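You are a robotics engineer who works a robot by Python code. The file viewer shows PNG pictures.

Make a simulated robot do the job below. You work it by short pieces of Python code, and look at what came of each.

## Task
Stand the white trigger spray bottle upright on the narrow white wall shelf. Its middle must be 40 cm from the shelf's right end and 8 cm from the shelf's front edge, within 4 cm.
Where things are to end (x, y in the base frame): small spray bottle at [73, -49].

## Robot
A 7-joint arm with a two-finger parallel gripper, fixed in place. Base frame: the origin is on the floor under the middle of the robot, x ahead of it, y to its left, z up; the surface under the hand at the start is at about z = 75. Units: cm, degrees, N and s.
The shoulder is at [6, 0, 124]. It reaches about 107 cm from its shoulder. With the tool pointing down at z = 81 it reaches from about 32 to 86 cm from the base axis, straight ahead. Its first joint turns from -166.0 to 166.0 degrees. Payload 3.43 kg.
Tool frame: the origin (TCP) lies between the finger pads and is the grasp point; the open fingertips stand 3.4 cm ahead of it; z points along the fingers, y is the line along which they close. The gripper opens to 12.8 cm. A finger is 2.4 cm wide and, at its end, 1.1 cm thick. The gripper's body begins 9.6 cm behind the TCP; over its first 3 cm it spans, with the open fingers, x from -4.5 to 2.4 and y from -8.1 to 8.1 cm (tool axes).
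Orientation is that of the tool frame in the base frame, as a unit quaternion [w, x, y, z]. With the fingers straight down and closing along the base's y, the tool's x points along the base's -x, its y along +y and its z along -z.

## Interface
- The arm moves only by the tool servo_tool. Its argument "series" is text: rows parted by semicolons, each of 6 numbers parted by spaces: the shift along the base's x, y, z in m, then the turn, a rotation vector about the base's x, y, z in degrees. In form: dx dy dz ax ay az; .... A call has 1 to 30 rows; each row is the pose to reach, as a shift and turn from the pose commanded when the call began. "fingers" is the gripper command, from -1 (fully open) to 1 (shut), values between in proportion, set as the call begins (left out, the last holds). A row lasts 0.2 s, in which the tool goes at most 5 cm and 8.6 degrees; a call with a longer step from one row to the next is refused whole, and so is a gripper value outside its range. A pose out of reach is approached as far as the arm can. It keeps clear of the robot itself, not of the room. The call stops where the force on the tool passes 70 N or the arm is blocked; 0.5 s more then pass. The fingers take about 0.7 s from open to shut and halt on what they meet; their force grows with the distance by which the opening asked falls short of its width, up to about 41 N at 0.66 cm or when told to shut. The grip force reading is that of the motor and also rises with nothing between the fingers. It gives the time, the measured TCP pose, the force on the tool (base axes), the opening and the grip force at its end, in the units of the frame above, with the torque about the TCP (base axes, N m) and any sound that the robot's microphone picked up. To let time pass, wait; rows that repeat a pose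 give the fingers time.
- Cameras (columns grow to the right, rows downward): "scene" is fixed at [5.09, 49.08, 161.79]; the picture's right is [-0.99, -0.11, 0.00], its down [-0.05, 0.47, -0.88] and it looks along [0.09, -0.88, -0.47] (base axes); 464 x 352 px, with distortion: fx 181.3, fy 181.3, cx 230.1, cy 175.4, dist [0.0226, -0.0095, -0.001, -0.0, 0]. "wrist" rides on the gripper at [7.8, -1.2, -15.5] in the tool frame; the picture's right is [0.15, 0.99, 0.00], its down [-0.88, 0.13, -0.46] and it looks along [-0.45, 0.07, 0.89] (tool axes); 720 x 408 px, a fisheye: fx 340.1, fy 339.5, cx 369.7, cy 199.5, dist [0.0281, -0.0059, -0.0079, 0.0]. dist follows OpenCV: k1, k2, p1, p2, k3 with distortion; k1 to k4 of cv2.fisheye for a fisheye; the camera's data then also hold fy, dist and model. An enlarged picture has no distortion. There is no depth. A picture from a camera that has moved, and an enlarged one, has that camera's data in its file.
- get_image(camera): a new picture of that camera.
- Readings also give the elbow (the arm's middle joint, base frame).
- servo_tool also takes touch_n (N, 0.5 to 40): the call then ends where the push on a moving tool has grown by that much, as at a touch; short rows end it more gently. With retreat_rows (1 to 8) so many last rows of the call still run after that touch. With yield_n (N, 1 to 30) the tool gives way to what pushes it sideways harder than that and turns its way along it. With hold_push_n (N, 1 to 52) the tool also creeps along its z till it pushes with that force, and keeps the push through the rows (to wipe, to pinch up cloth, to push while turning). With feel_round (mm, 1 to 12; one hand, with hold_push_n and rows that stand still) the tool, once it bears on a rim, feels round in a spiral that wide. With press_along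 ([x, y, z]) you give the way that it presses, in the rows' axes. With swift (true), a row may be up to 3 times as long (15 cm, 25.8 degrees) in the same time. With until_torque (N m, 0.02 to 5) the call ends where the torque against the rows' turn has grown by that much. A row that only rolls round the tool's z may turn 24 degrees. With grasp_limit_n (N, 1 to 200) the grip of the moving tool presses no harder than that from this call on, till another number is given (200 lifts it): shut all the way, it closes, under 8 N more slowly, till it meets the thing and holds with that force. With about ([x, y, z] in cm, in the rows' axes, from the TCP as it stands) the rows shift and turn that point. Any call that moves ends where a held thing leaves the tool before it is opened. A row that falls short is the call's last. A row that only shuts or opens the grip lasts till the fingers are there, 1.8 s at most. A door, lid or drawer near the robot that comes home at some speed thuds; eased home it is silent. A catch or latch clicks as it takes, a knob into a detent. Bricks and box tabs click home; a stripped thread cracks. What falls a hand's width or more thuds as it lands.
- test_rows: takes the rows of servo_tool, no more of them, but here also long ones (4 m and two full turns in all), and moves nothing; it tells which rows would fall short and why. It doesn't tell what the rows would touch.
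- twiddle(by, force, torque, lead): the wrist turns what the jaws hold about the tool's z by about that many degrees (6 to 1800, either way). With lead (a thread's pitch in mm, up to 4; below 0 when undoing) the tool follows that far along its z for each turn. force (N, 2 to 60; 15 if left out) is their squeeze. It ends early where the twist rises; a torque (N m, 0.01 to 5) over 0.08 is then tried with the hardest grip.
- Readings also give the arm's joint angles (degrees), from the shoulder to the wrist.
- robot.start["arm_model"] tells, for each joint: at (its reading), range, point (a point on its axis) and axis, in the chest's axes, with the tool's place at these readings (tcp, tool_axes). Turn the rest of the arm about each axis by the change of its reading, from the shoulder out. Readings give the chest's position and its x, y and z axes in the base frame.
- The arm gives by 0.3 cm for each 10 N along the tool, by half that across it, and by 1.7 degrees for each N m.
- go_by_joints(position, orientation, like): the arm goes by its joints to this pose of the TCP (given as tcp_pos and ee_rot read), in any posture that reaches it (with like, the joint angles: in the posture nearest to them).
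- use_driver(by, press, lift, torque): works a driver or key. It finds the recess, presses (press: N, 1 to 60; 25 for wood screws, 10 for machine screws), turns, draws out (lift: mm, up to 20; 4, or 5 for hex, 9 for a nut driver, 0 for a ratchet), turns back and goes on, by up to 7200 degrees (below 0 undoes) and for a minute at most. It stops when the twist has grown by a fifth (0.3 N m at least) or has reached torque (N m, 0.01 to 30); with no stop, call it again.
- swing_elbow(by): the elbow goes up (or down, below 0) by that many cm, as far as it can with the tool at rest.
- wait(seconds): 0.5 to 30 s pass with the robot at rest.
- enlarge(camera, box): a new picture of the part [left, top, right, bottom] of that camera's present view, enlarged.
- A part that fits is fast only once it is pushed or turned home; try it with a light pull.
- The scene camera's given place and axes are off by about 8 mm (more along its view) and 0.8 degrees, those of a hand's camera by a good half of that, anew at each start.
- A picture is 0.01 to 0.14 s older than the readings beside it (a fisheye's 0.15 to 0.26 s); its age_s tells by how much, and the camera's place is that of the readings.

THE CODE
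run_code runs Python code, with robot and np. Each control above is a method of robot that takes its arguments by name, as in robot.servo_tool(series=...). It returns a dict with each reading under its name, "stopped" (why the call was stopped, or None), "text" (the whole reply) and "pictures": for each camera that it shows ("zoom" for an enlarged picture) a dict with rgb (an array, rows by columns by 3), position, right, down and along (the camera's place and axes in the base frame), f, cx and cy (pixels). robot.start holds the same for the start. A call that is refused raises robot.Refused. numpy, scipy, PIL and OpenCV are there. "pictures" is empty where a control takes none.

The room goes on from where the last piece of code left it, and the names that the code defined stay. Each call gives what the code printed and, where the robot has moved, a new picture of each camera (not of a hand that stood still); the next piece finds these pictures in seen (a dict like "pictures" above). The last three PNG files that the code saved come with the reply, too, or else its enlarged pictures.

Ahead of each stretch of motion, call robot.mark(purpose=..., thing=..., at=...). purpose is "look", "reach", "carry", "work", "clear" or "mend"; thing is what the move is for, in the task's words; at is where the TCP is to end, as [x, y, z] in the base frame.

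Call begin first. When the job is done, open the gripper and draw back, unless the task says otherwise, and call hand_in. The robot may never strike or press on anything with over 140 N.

Request:
begin()

```text
The code runs in /workdir/runs/start0.
time_s: 0.0
tcp_pos: [64.82, -2.08, 134.67]
ee_rot: [0.001, 0.0, 1.0, 0.001]
wrist_force: [0.4, -0.6, -0.3]
torque: [0.0, 0.01, 0.02]
finger_gap: 12.8
grasp_force: 0.0
joint angles: [42.1, 112.7, -67.5, 77.8, 109.5, -115.2, 44.7]
elbow: [37.72, -23.76, 142.24]
chest position: [5.99, -0.03, 123.93]
chest axes: [[1.0, 0.0, 0.0001], [0.0, 1.0, 0.0], [-0.0001, 0.0, 1.0]]
at 0 s; pictures: scene, wrist
```

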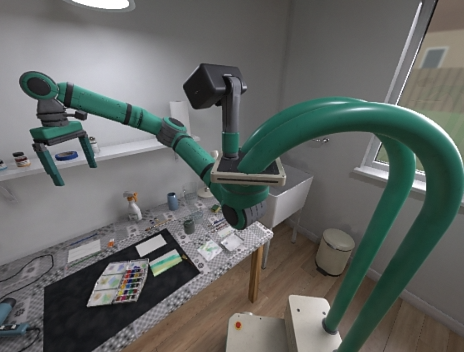

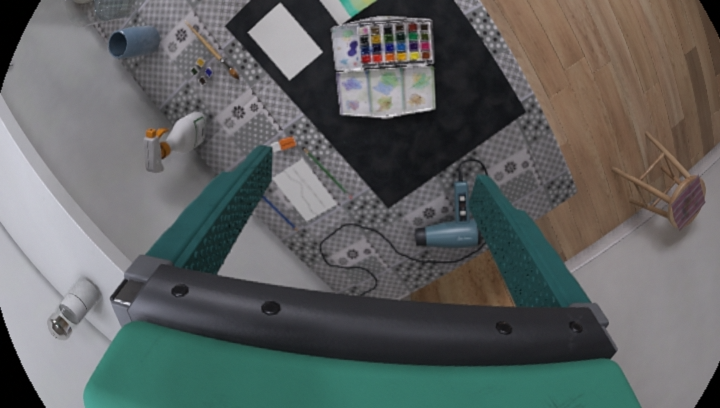

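```python
import json, cv2
from PIL import Image
print(robot.start.keys())
print(robot.start['arm_model'])
for k,p in robot.start['pictures'].items():
    print(k,{a:b for a,b in p.items() if a!='rgb'})
S0=robot.start['pictures']['scene']; W0=robot.start['pictures']['wrist']
Image.fromarray(S0['rgb']).resize((1392,1056),Image.LANCZOS).save('s.png')
z1=robot.enlarge(camera='scene',box=[0,90,240,270])['pictures']['zoom']
z2=robot.enlarge(camera='scene',box=[100,175,180,235])['pictures']['zoom']
Image.fromarray(z1['rgb']).save('z1.png');Image.fromarray(z2['rgb']).save('z2.png')
print({a:b for a,b in z2.items() if a!='rgb'}, z2['rgb'].shape)
```

```text
dict_keys(['stopped', 'text', 'time_s', 'tcp_pos', 'ee_rot', 'wrist_force', 'torque', 'finger_gap', 'grasp_force', 'joint angles', 'elbow', 'chest position', 'chest axes', 'pictures', 'arm_model'])
{'at': [42.07, 112.68, -67.54, 77.85, 109.54, -115.16, 44.73], 'range': [[-164.0, 164.0], [-84.0, 124.0], [-147.0, 147.0], [2.0, 147.0], [-164.0, 164.0], [-115.0, 115.0], [-172.0, 172.0]], 'point': [[0.01, 0.01, 10.02], [0.01, 0.0, 0.02], [8.94, -8.06, 5.04], [31.84, -23.68, 18.21], [42.05, -18.95, 24.69], [58.89, -2.25, 35.84], [58.89, -2.25, 28.84]], 'axis': [[-0.0001, 0.0, -1.0], [-0.6701, -0.7423, 0.0001], [0.6849, -0.6182, 0.3856], [-0.5205, -0.0448, 0.8527], [0.6426, 0.637, 0.4258], [0.7039, -0.7103, 0.0001], [0.0005, 0.0003, -1.0]], 'slides': [False, False, False, False, False, False, False], 'tcp': [58.9, -2.24, 10.74], 'tool_axes': [[-1.0, -0.0002, -0.0005], [-0.0002, 1.0, 0.0003], [0.0005, 0.0003, -1.0]]}
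scene {'position': array([  5.09,  49.08, 161.79]), 'right': array([-0.9944, -0.106 ,  0.    ]), 'down': array([-0.05  ,  0.4688, -0.8819]), 'along': array([ 0.0935, -0.8769, -0.4715]), 'f': 181.3, 'cx': 230.1, 'cy': 175.4, 'fy': 181.3, 'dist': array([ 0.0226, -0.0095, -0.001 , -0.    ,  0.    ]), 'model': 'radial', 'age_s': 0.042}
wrist {'position': array([ 57.05,  -3.32, 150.29]), 'right': array([-1.455e-01,  9.894e-01,  4.000e-04]), 'down': array([0.8802, 0.1293, 0.4567]), 'along': array([ 0.4517,  0.0668, -0.8896]), 'f': 340.1, 'cx': 369.7, 'cy': 199.5, 'fy': 339.5, 'dist': array([ 0.0281, -0.0059, -0.0079,  0.    ]), 'model': 'fisheye', 'age_s': 0.191}
{'position': array([  5.09,  49.08, 161.79]), 'right': array([-0.9944, -0.106 ,  0.    ]), 'down': array([-0.05  ,  0.4688, -0.8819]), 'along': array([ 0.0935, -0.8769, -0.4715]), 'f': 1064.9, 'cx': 757.3, 'cy': 3.9, 'age_s': 0.042} (354, 464, 3)
at 0 s; pictures: s.png, z1.png, z2.png
```

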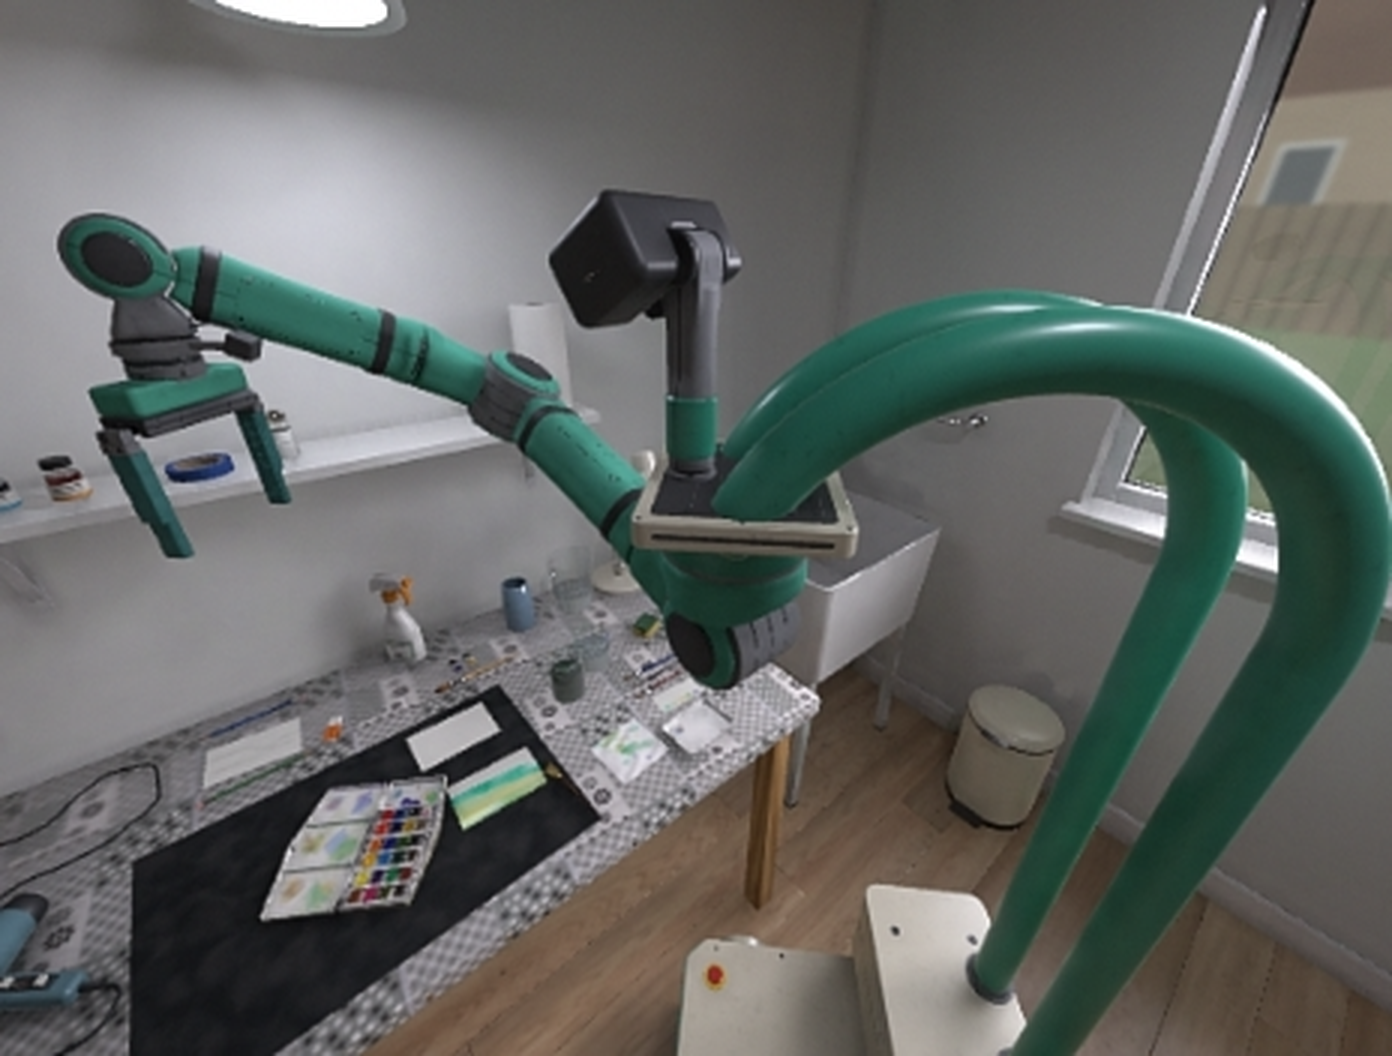

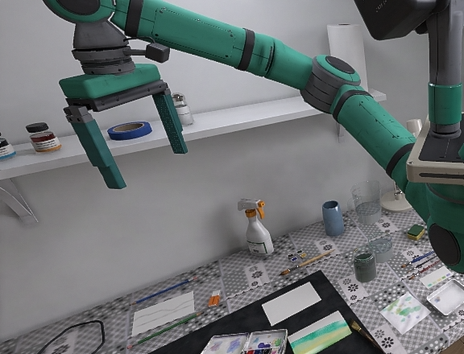

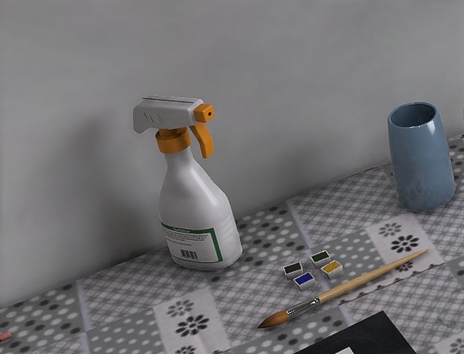

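```python
def ray(p,u,v):
    if p.get('model')=='fisheye':
        K=np.array([[p['f'],0,p['cx']],[0,p['fy'],p['cy']],[0,0,1]])
        xy=cv2.fisheye.undistortPoints(np.array([[[u,v]]],float),K,np.array(p['dist'],float))[0,0]
    elif p.get('model')=='radial':
        K=np.array([[p['f'],0,p['cx']],[0,p['fy'],p['cy']],[0,0,1]])
        xy=cv2.undistortPoints(np.array([[[u,v]]],float),K,np.array(p['dist'],float))[0,0]
    else:
        xy=[(u-p['cx'])/p['f'],(v-p['cy'])/p['f']]
    d=xy[0]*np.array(p['right'])+xy[1]*np.array(p['down'])+np.array(p['along'])
    return np.array(p['position'],float),d/np.linalg.norm(d)
def proj(p,X):
    d=np.array(X,float)-p['position']; c=np.array([d@p['right'],d@p['down'],d@p['along']])
    if p.get('model')=='fisheye':
        r=np.hypot(c[0],c[1]); th=np.arctan2(r,c[2]);k=p['dist']
        td=th*(1+k[0]*th**2+k[1]*th**4+k[2]*th**6+k[3]*th**8)
        return np.array([p['cx']+p['f']*td*c[0]/r,p['cy']+p['fy']*td*c[1]/r])
    if p.get('model')=='radial':
        K=np.array([[p['f'],0,p['cx']],[0,p['fy'],p['cy']],[0,0,1]])
        return cv2.projectPoints(c[None],np.zeros(3),np.zeros(3),K,np.array(p['dist'],float))[0][0,0]
    return np.array([p['cx']+p['f']*c[0]/c[2],p['cy']+p['f']*c[1]/c[2]])
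def onz(p,u,v,z):
    o,d=ray(p,u,v); return o+d*(z-o[2])/d[2]
def tri(*rs):
    A=np.zeros((3,3));b=np.zeros(3)
    for o,d in rs:
        M=np.eye(3)-np.outer(d,d);A+=M;b+=M@o
    X=np.linalg.solve(A,b)
    return X,[float(np.linalg.norm(np.cross(X-o,d))) for o,d in rs]
def zoom(cam,box,name,s=2):
    z=robot.enlarge(camera=cam,box=box)['pictures']['zoom']
    im=Image.fromarray(z['rgb']); im=im.resize((im.width*s,im.height*s),Image.LANCZOS); im.save(name)
    z=dict(z); z['rgb']=np.array(im); z['f']*=s; z['cx']=(z['cx']+.5)*s-.5; z['cy']=(z['cy']+.5)*s-.5
    return z
np.set_printoptions(precision=2,suppress=True)
A=zoom('scene',[105,180,165,230],'a.png')
B=zoom('wrist',[110,90,230,190],'b.png')
C=zoom('wrist',[0,170,200,380],'c.png')
print({a:b for a,b in B.items() if a!='rgb'})
```

```text
{'position': array([ 57.05,  -3.32, 150.29]), 'right': array([-0.15,  0.99,  0.  ]), 'down': array([0.88, 0.13, 0.46]), 'along': array([ 0.45,  0.07, -0.89]), 'f': 2622.6, 'cx': 2576.9, 'cy': 1303.1, 'age_s': 0.191}
at 0 s; pictures: a.png, b.png, c.png
```

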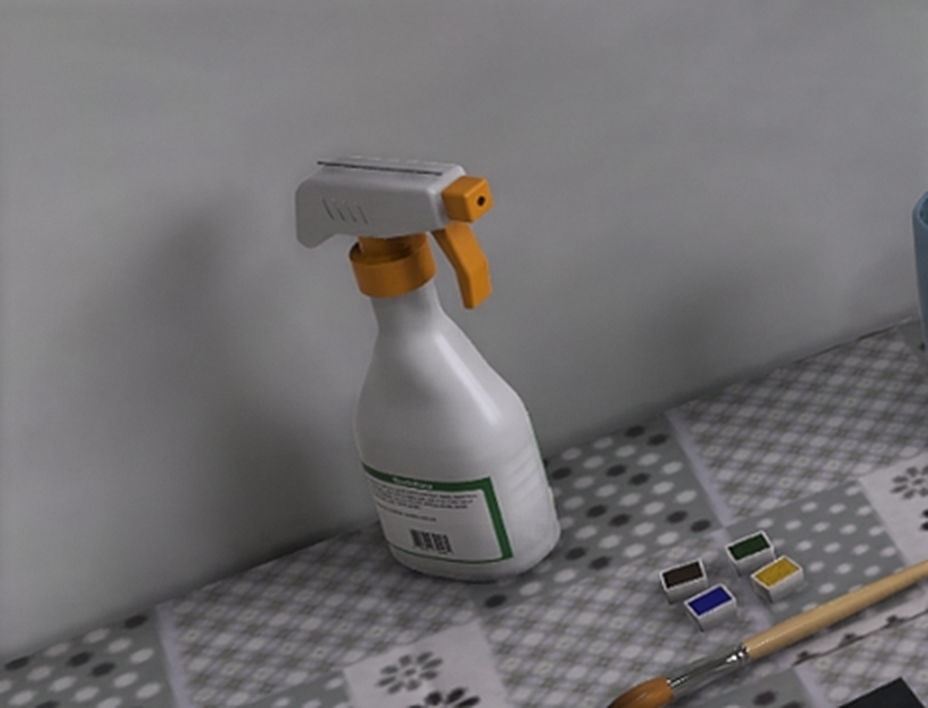

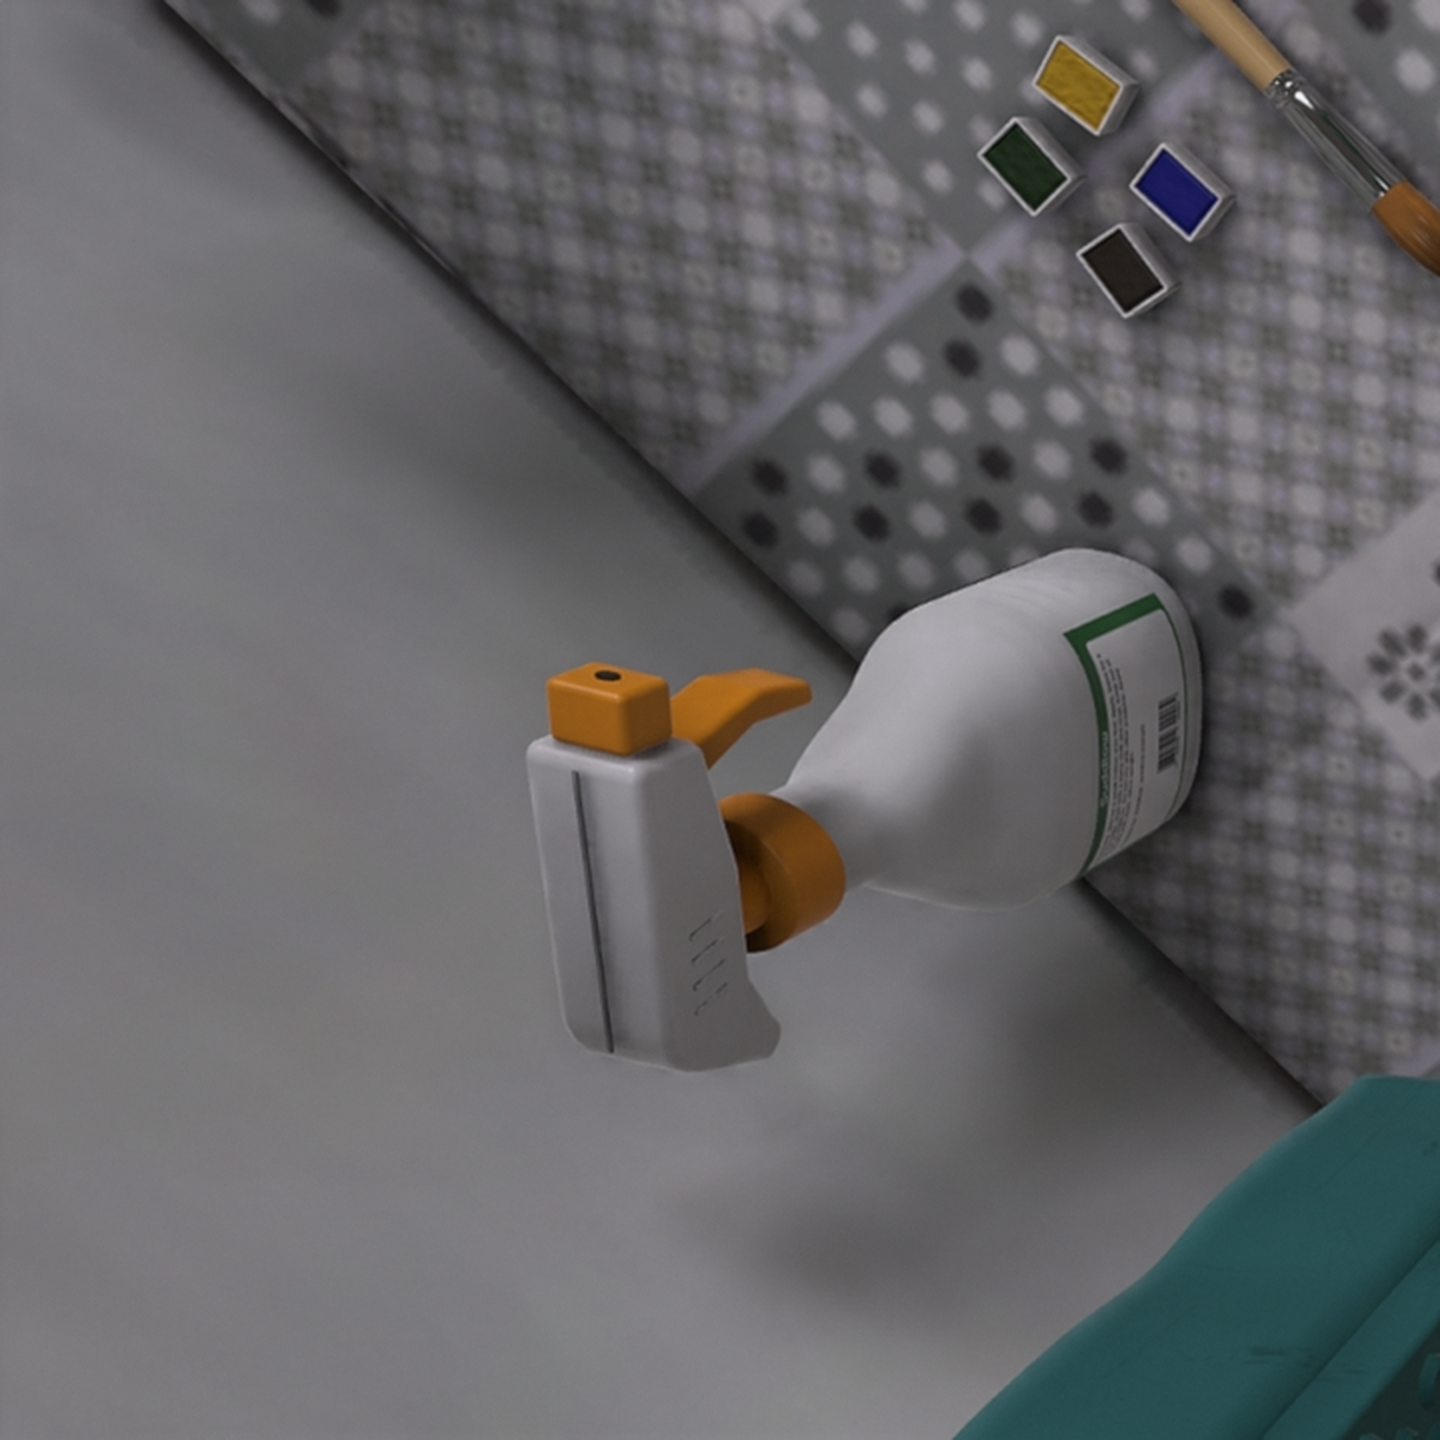

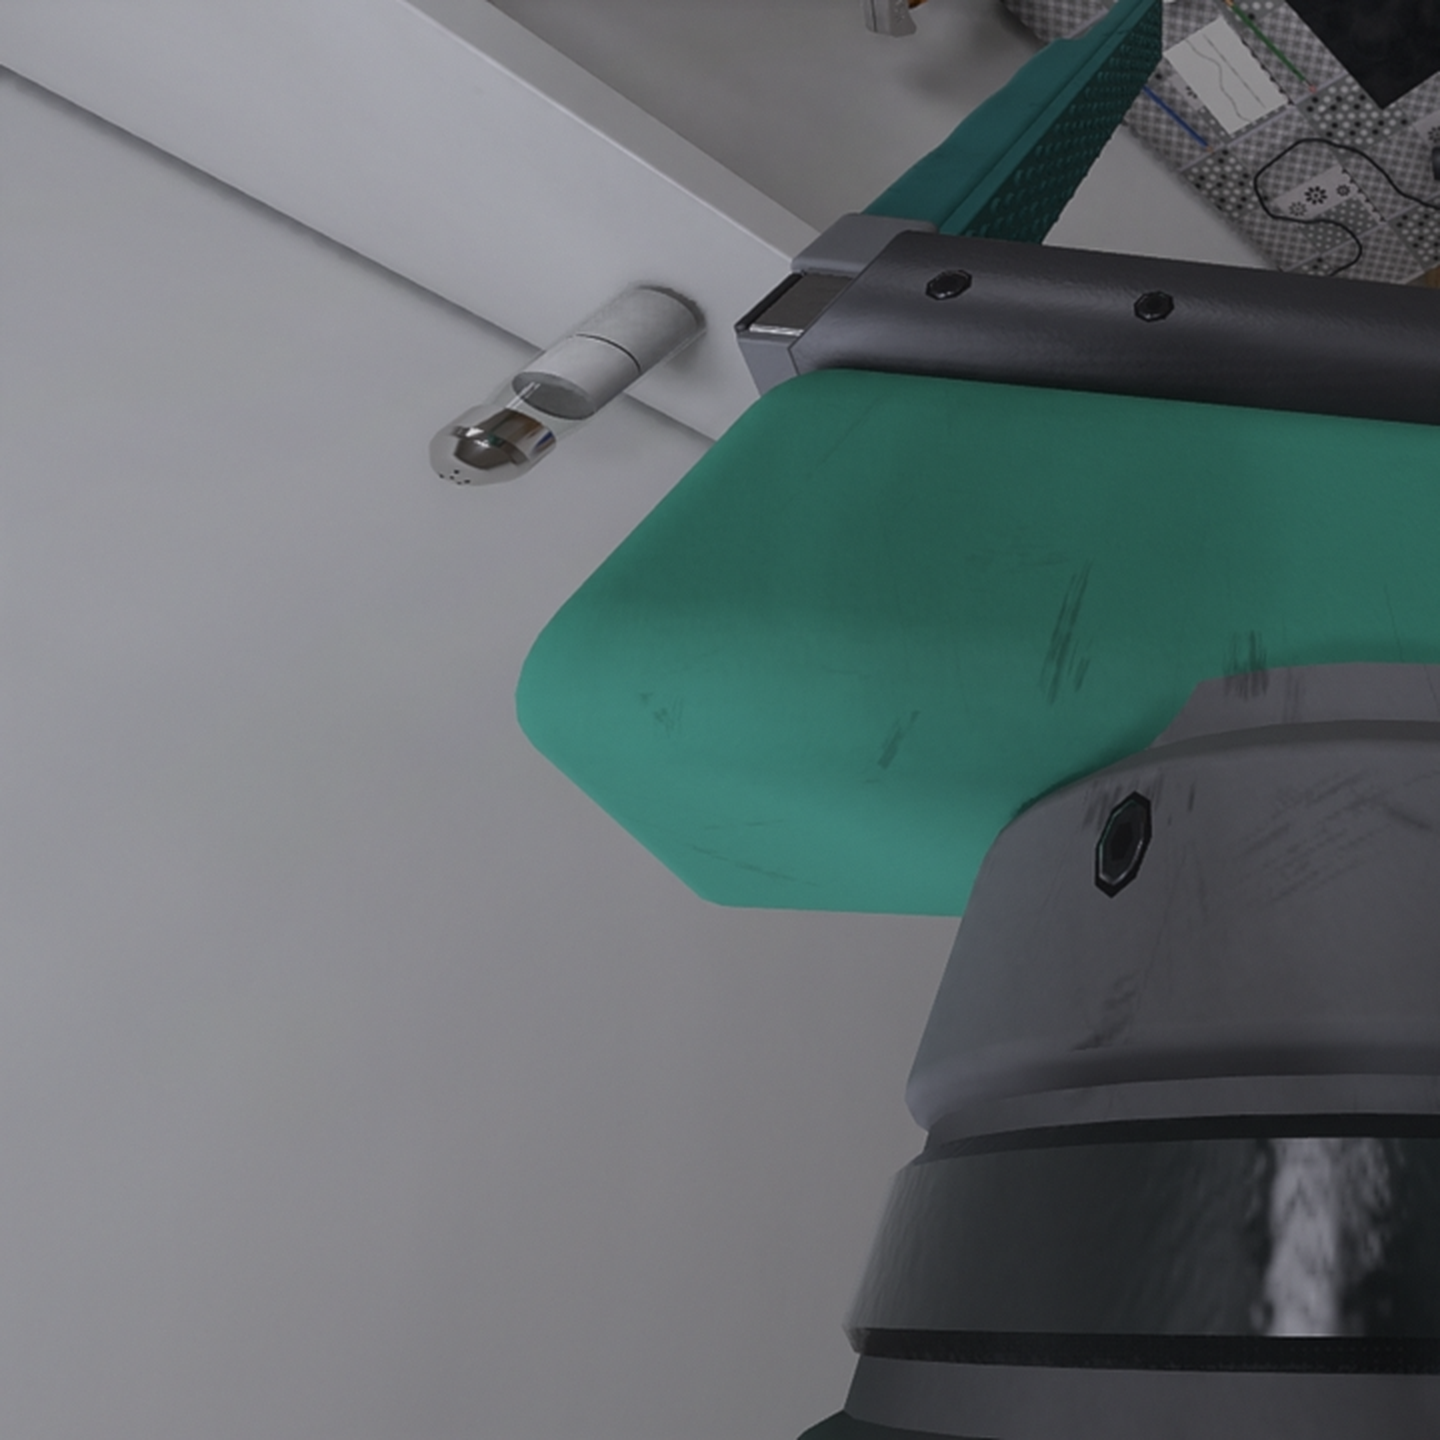

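```python
pairs={'nozzle':((481,201),(607,676)),'seam front':((441,174),(575,772)),'seam back':((318,162),(611,1051)),
'yellow':((777,574),(1078,85)),'green':((749,547),(1025,165)),'blue':((709,600),(1177,191)),'brown':((683,574),(1122,270)),
'barcode':((431,542),(1168,733)),'label tr':((490,478),(1064,634)),'label br':((512,558),(1157,595)),'trigtip':((477,303),(808,692)),'dot':((495,601),(1236,601))}
for k,(a,b) in pairs.items(): print(k,*tri(ray(A,*a),ray(B,*b)))
D=zoom('scene',[70,120,130,170],'a.png')
E=zoom('scene',[150,95,220,165],'b.png')
F=zoom('scene',[0,100,200,200],'c.png',3)
```

```text
nozzle [ 76.34 -42.59  95.04] [0.17456211969136015, 0.17456211969137045]
seam front [ 78.09 -42.79  96.26] [0.18651603220371551, 0.18651603220368387]
seam back [ 84.57 -43.4   96.07] [0.20744960173794136, 0.2074496017379179]
yellow [ 65.69 -41.81  74.46] [0.05134002360698002, 0.05134002360697087]
green [ 67.85 -43.35  74.62] [0.060248993914753565, 0.06024899391474972]
blue [ 67.88 -39.33  74.82] [0.07084100067448247, 0.07084100067447888]
brown [ 70.12 -41.06  74.68] [0.08316116910061329, 0.08316116910061577]
barcode [ 82.33 -40.3   76.23] [0.10680938082525117, 0.10680938082525525]
label tr [ 78.69 -40.91  80.02] [0.12359208900155837, 0.12359208900155469]
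label br [ 78.7  -40.78  75.13] [0.10812527191569543, 0.1081252719156818]
trigtip [ 77.93 -42.18  89.36] [0.34249387204103865, 0.34249387204106385]
dot [ 78.94 -39.16  73.83] [0.07835423450170832, 0.07835423450170359]
at 0 s; pictures: a.png, b.png, c.png
```

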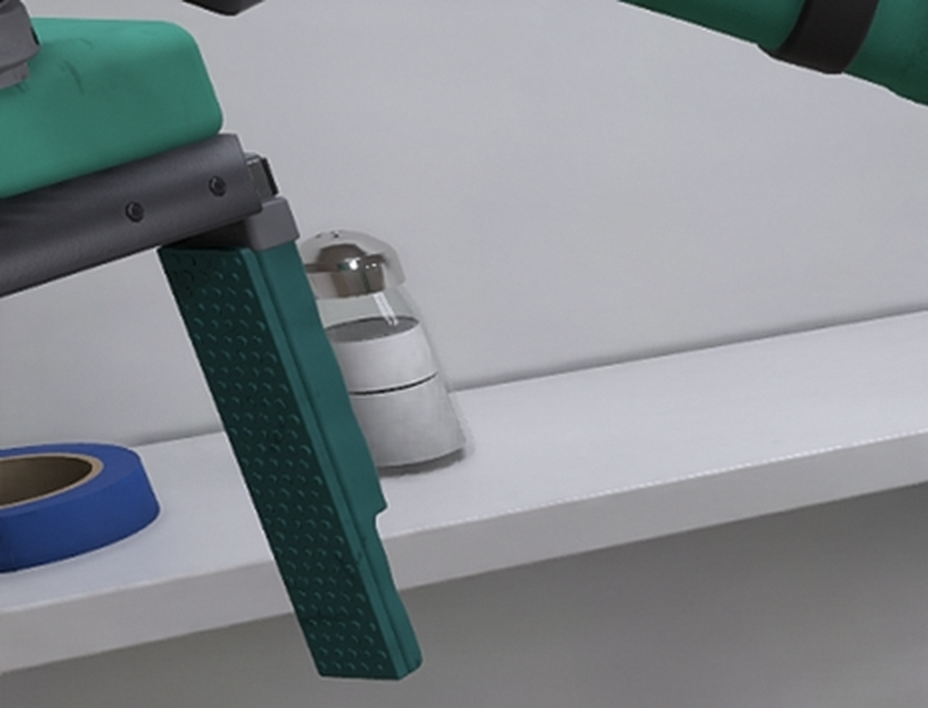

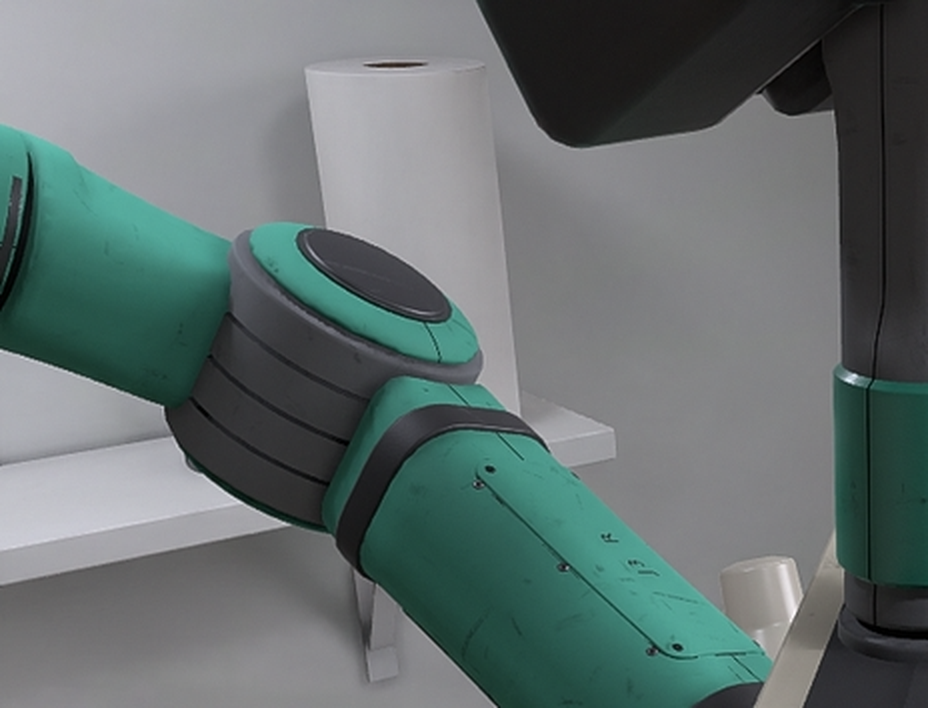

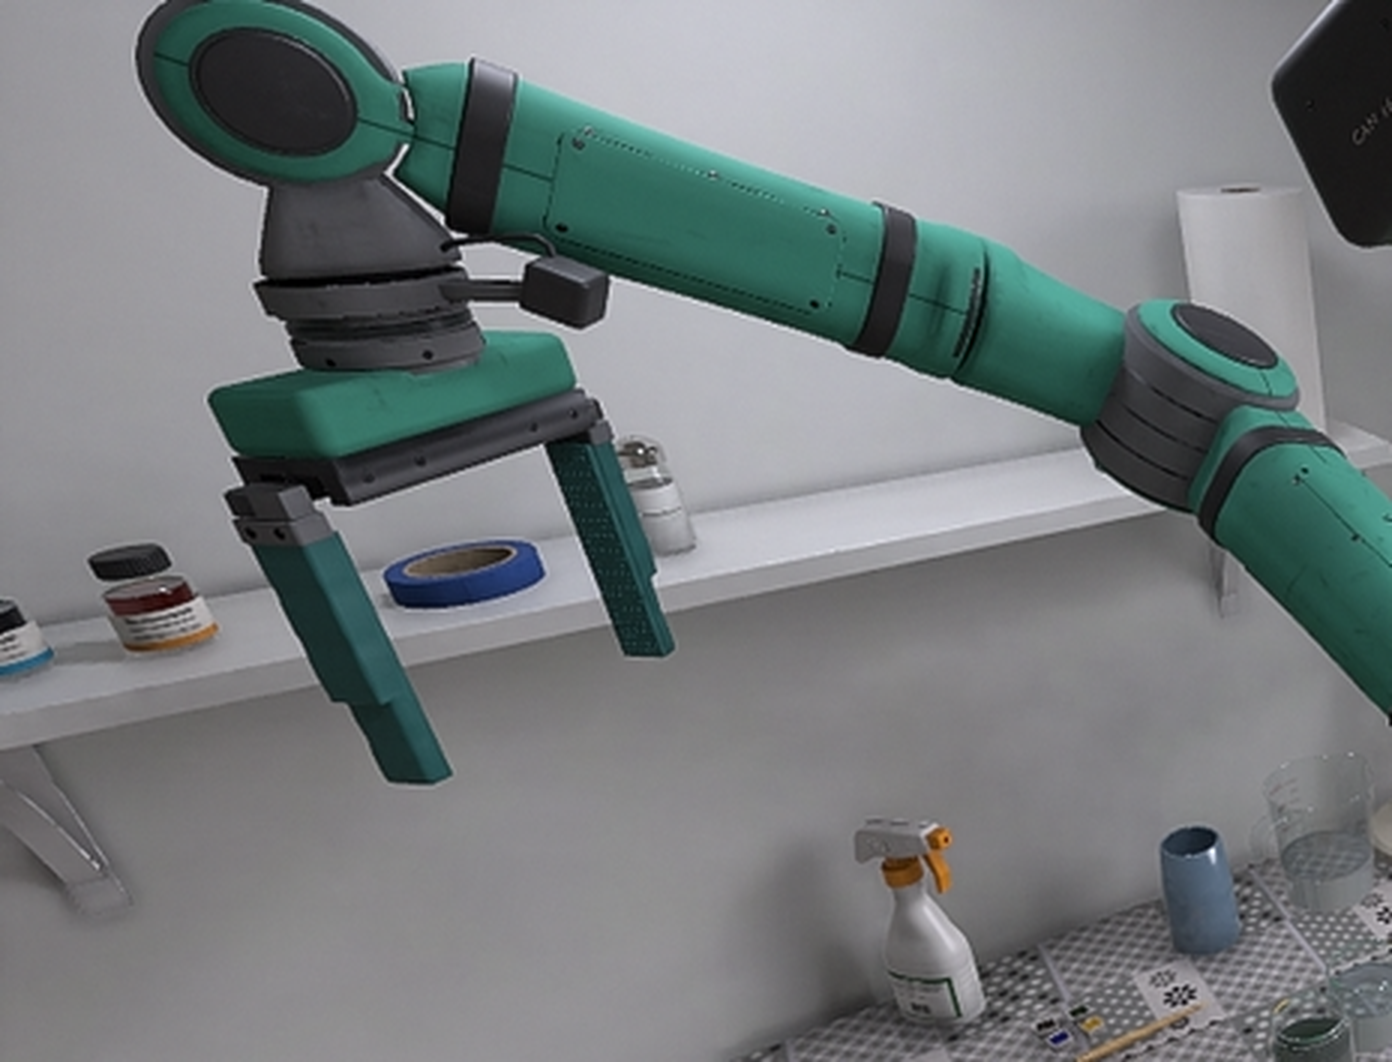

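```python
print('salt top',*tri(ray(D,332,233),ray(C,455,478)))
for z in [122,124,125,126,127,128,130]:
    a=[onz(F,0,713,z),onz(D,400,527,z),onz(D,927,431,z),onz(E,0,552,z),onz(E,614,428,z)]
    b=[onz(C,408,0,z),onz(C,790,267,z)]
    P=np.array(a)[:,:2]; c=P.mean(0); t=np.linalg.svd(P-c)[2][0]; t*=np.sign(t[0]); n=np.array([t[1],-t[0]])
    wb=[onz(D,460,390,z),onz(D,927,311,z),onz(C,0,66,z),onz(C,540,349,z)]
    print(z,'t',t,np.degrees(np.arctan2(t[1],t[0])),'front',P@n,np.array(b)[:,:2]@n,'back',np.array(wb)[:,:2]@n,'end',a[-1],'target',a[-1][:2]+40*t+8*n)
    
print('table wall', onz(B,160,0,73.8),onz(B,1320,1105,73.8),onz(A,0,655,73.8),onz(A,910,318,73.8))
```

```text
salt top [ 87.03 -35.5  134.87] [0.44799320502554657, 0.44799320502555645]
122 t [0.73 0.68] 42.88130518406998 front [89.92 90.13 89.32 89.15 90.16] [83.08 83.1 ] back [107.83 107.63 103.55 102.45] end [ 42.44 -83.63 122.  ] target [ 77.2  -62.27]
124 t [0.73 0.68] 42.88130518407 front [83.77 83.97 83.2  83.04 83.99] [80.12 80.14] back [100.78 100.58  99.15  98.12] end [ 40.57 -76.96 124.  ] target [ 75.32 -55.6 ]
125 t [0.73 0.68] 42.881305184069994 front [80.69 80.89 80.14 79.98 80.91] [78.64 78.66] back [97.25 97.06 96.94 95.96] end [ 39.63 -73.62 125.  ] target [ 74.38 -52.26]
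126 t [0.73 0.68] 42.88130518406997 front [77.61 77.8  77.08 76.92 77.83] [77.16 77.18] back [93.73 93.54 94.74 93.8 ] end [ 38.69 -70.29 126.  ] target [ 73.44 -48.93]
127 t [0.73 0.68] 42.88130518406998 front [74.54 74.72 74.01 73.87 74.75] [75.68 75.7 ] back [90.2  90.02 92.54 91.63] end [ 37.75 -66.95 127.  ] target [ 72.5  -45.59]
128 t [0.73 0.68] 42.88130518407 front [71.46 71.64 70.95 70.81 71.66] [74.21 74.22] back [86.67 86.5  90.34 89.47] end [ 36.81 -63.61 128.  ] target [ 71.56 -42.26]
130 t [0.73 0.68] 42.881305184069994 front [65.31 65.48 64.83 64.69 65.5 ] [71.25 71.26] back [79.62 79.45 85.93 85.14] end [ 34.93 -56.94 130.  ] target [ 69.69 -35.59]
table wall [ 67.22 -65.59  73.8 ] [ 94.7  -37.84  73.8 ] [100.28 -33.3   73.8 ] [ 68.22 -63.44  73.8 ]
at 0 s; pictures: none, as the robot has not moved
```

```python
from scipy.spatial.transform import Rotation as Rot, Slerp
G=zoom('scene',[150,165,240,245],'a.png')
for k,(u,v) in {'blue cup base':(520,622),'green jar':(568,692),'glass':(592,660),'jug':(573,600),'lamp':(615,580)}.items():
    print(k,onz(S0,u/3,v/3,74))
def Rq(q): return Rot.from_quat([q[1],q[2],q[3],q[0]])
def Rtool(head,pitch):
    return Rot.from_euler('z',head,degrees=True)*Rot.from_euler('y',90+pitch,degrees=True)
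print(Rtool(0,90).as_matrix(),Rtool(-5,30).as_matrix())
cmdP=np.array(robot.start['tcp_pos']); cmdR=Rq(robot.start['ee_rot'])
def rows(poses):
    return '; '.join(' '.join('%.5f'%x for x in list((np.array(p)-cmdP)/100)+list((R*cmdR.inv()).as_rotvec(degrees=True))) for p,R in poses)
def ease(n): 
    t=np.arange(1,n+1)/n; return t*t*(3-2*t)
def bez(pts,s):
    pts=[np.array(p,float) for p in pts]
    while len(pts)>1: pts=[a*(1-s)+b*s for a,b in zip(pts,pts[1:])]
    return pts[0]
def path(ctrl,R1,n,rend=1.0):
    sl=Slerp([0,1],Rot.concatenate([cmdR,R1]))
    return [(bez([cmdP]+ctrl,s),sl(min(1,s/rend))) for s in ease(n)]
P1=path([[61,-38,98],[69,-41.9,86.5]],Rtool(-6,30),30)
print(np.max(np.linalg.norm(np.diff([p for p,_ in P1],axis=0),axis=1)))
print(robot.test_rows(series=rows(P1))['text'])
print(robot.test_rows(series=rows([P1[10],P1[20],P1[-1],([80.5,-43,81],Rtool(-6,30)),([64,-30,95],Rtool(-15,30)),([58,-32,137],Rtool(-35,30)),([72,-48,134],Rtool(-40,30))]))['text'])
H=zoom('wrist',[230,110,530,230],'b.png',2)
```

```text
blue cup base [ 60.48 -57.59  74.  ]
green jar [ 40.85 -35.23  74.  ]
glass [ 38.34 -45.65  74.  ]
jug [ 49.79 -68.33  74.  ]
lamp [ 40.63 -79.11  74.  ]
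[[-1.  0.  0.]
 [ 0.  1.  0.]
 [-0.  0. -1.]] [[-0.5   0.09  0.86]
 [ 0.04  1.   -0.08]
 [-0.87  0.   -0.5 ]]
3.636056146657618
every row is in reach
every row is in reach
at 0 s; pictures: scene, wrist, a.png, b.png
```

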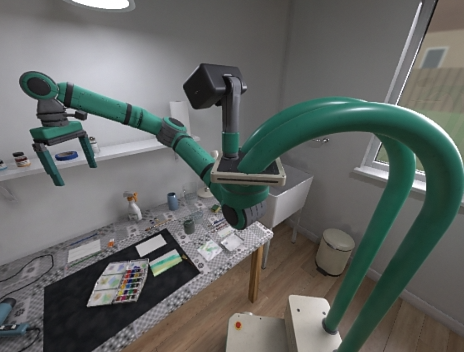

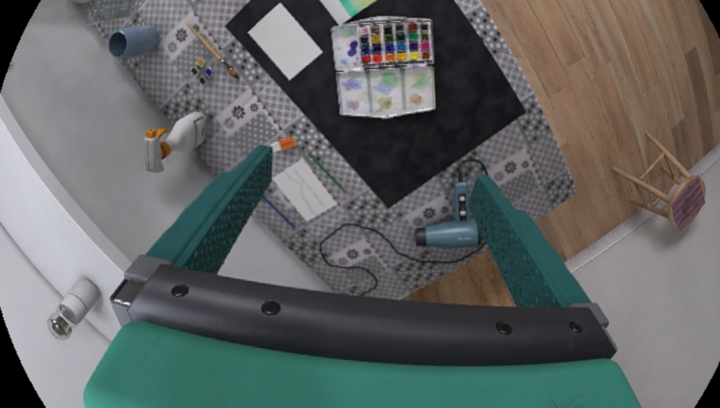

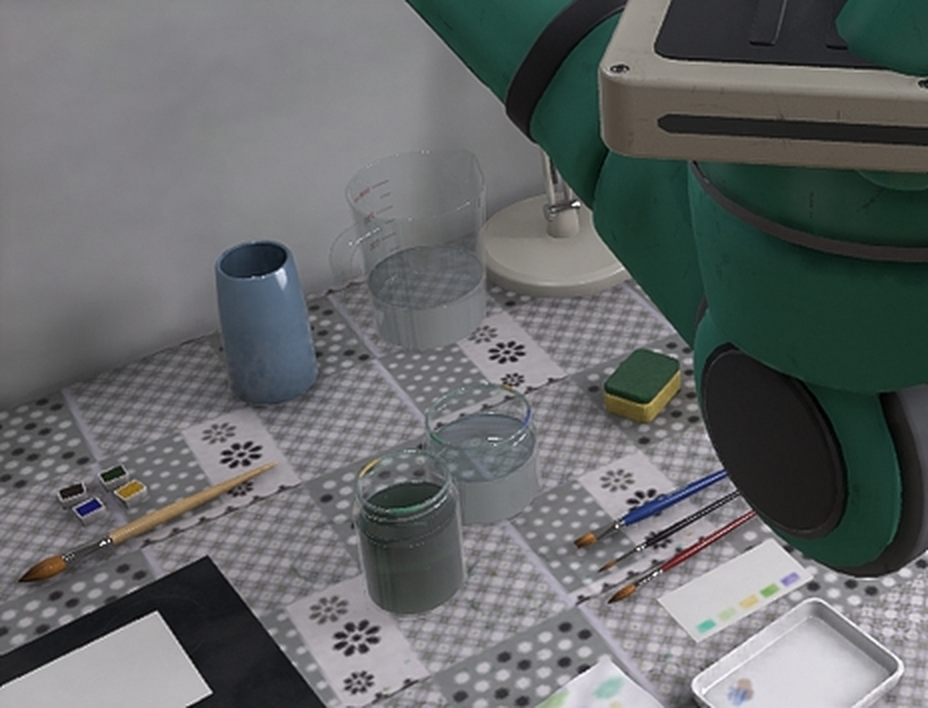

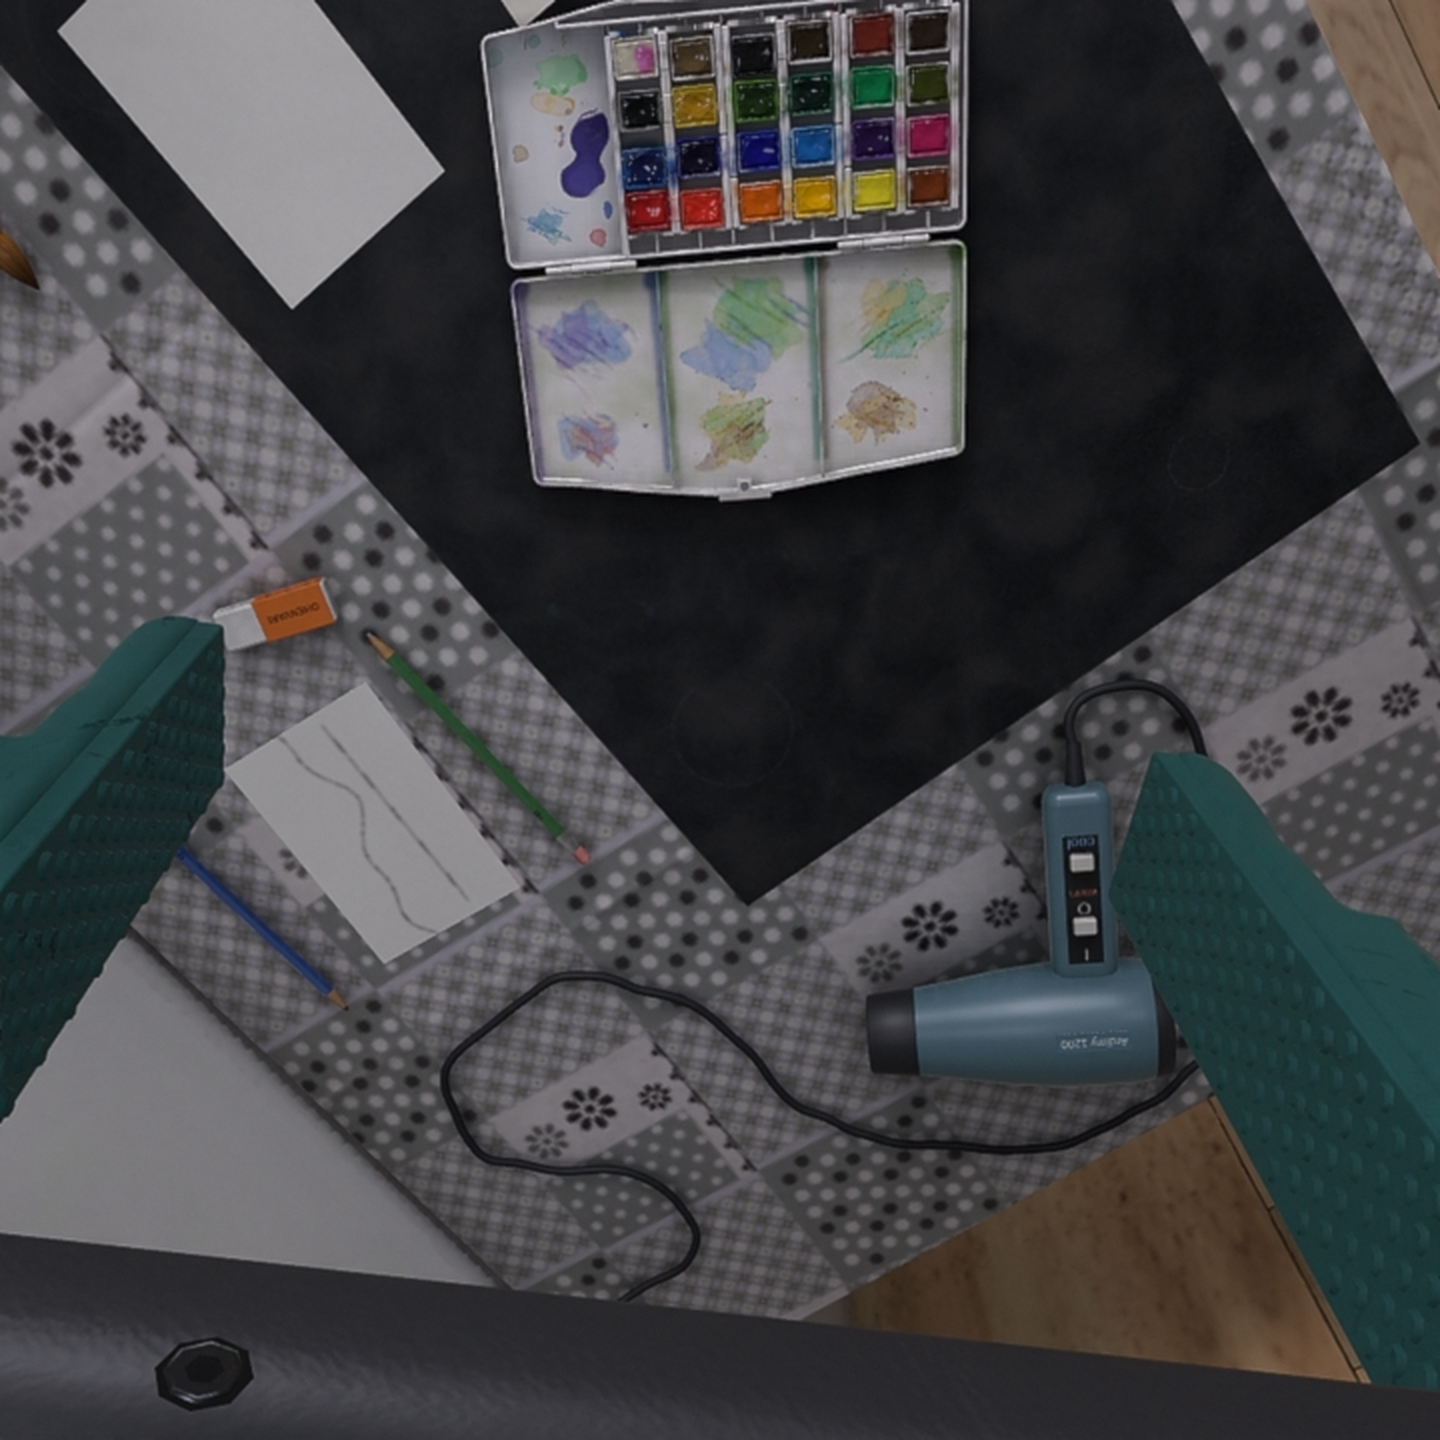

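```python
G2=zoom('scene',[190,135,290,215],'a.png')
H2=zoom('wrist',[40,0,300,70],'b.png',1)
```

```text
at 0 s; pictures: a.png, b.png
```

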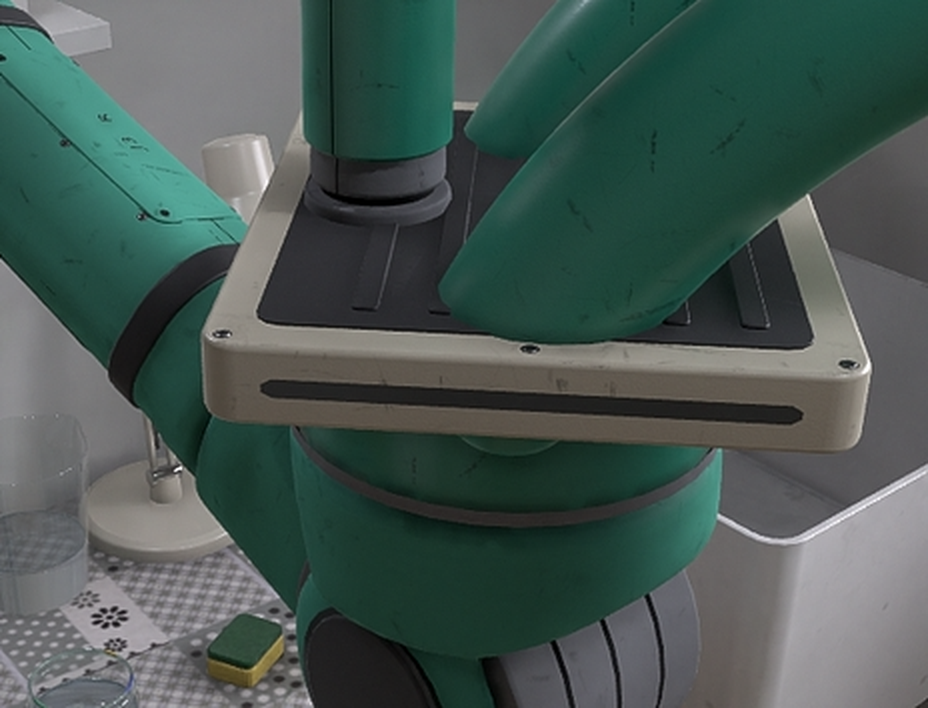

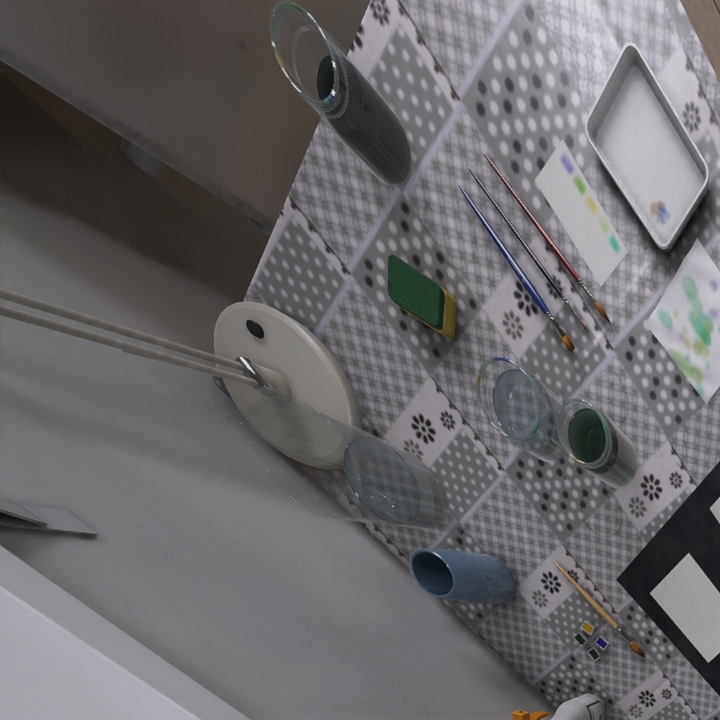

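```python
def go(poses,**kw):
    global cmdP,cmdR
    r=robot.servo_tool(series=rows(poses),**kw)
    print(r['text'])
    if r['stopped']: cmdP=np.array(r['tcp_pos']); cmdR=Rq(r['ee_rot'])
    else: cmdP=np.array(poses[-1][0],float); cmdR=poses[-1][1]
    return r
pre=[70,-41.9,86.5]
P1=path([[63,-38,98],pre],Rtool(-6,30),26)
robot.mark(purpose='reach',thing='white trigger spray bottle',at=pre)
r=go(P1,fingers=-0.25)
```

```text
time_s: 5.5
tcp_pos: [69.96, -42.07, 86.43]
ee_rot: [0.497, 0.046, 0.866, -0.027]
wrist_force: [0.5, -0.4, 0.3]
torque: [-0.02, 0.03, -0.02]
finger_gap: 8.01
grasp_force: 0.0
joint angles: [90.3, 56.2, -88.2, 91.2, 47.1, -32.9, 10.6]
elbow: [9.74, -36.26, 99.89]
joints allow a turn about the tool's z of: [200.0, -330.0]
chest position: [5.99, -0.04, 123.93]
chest axes: [[1.0, 0.0, 0.0001], [0.0, 1.0, 0.0001], [-0.0001, -0.0001, 1.0]]
at 6 s; pictures: scene, wrist
```

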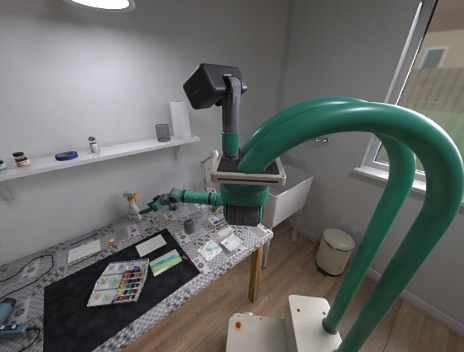

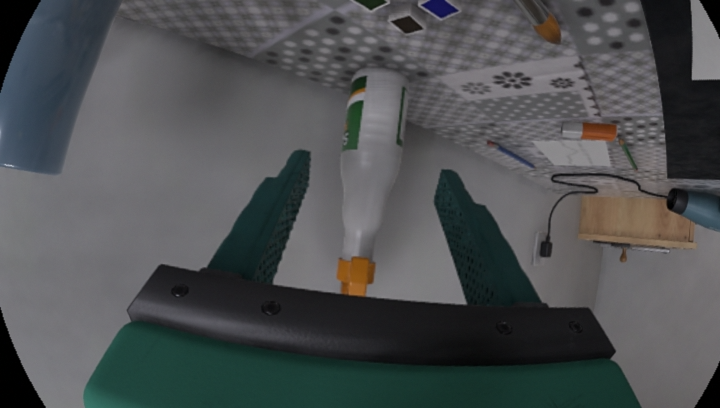

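```python
S1=seen['scene'];W1=seen['wrist']; r1=r
I=zoom('wrist',[240,20,500,300],'a.png',2)
J=zoom('scene',[120,170,240,250],'b.png',3)
K_=zoom('scene',[110,95,210,165],'c.png',3)
```

```text
at 6 s; pictures: a.png, b.png, c.png
```

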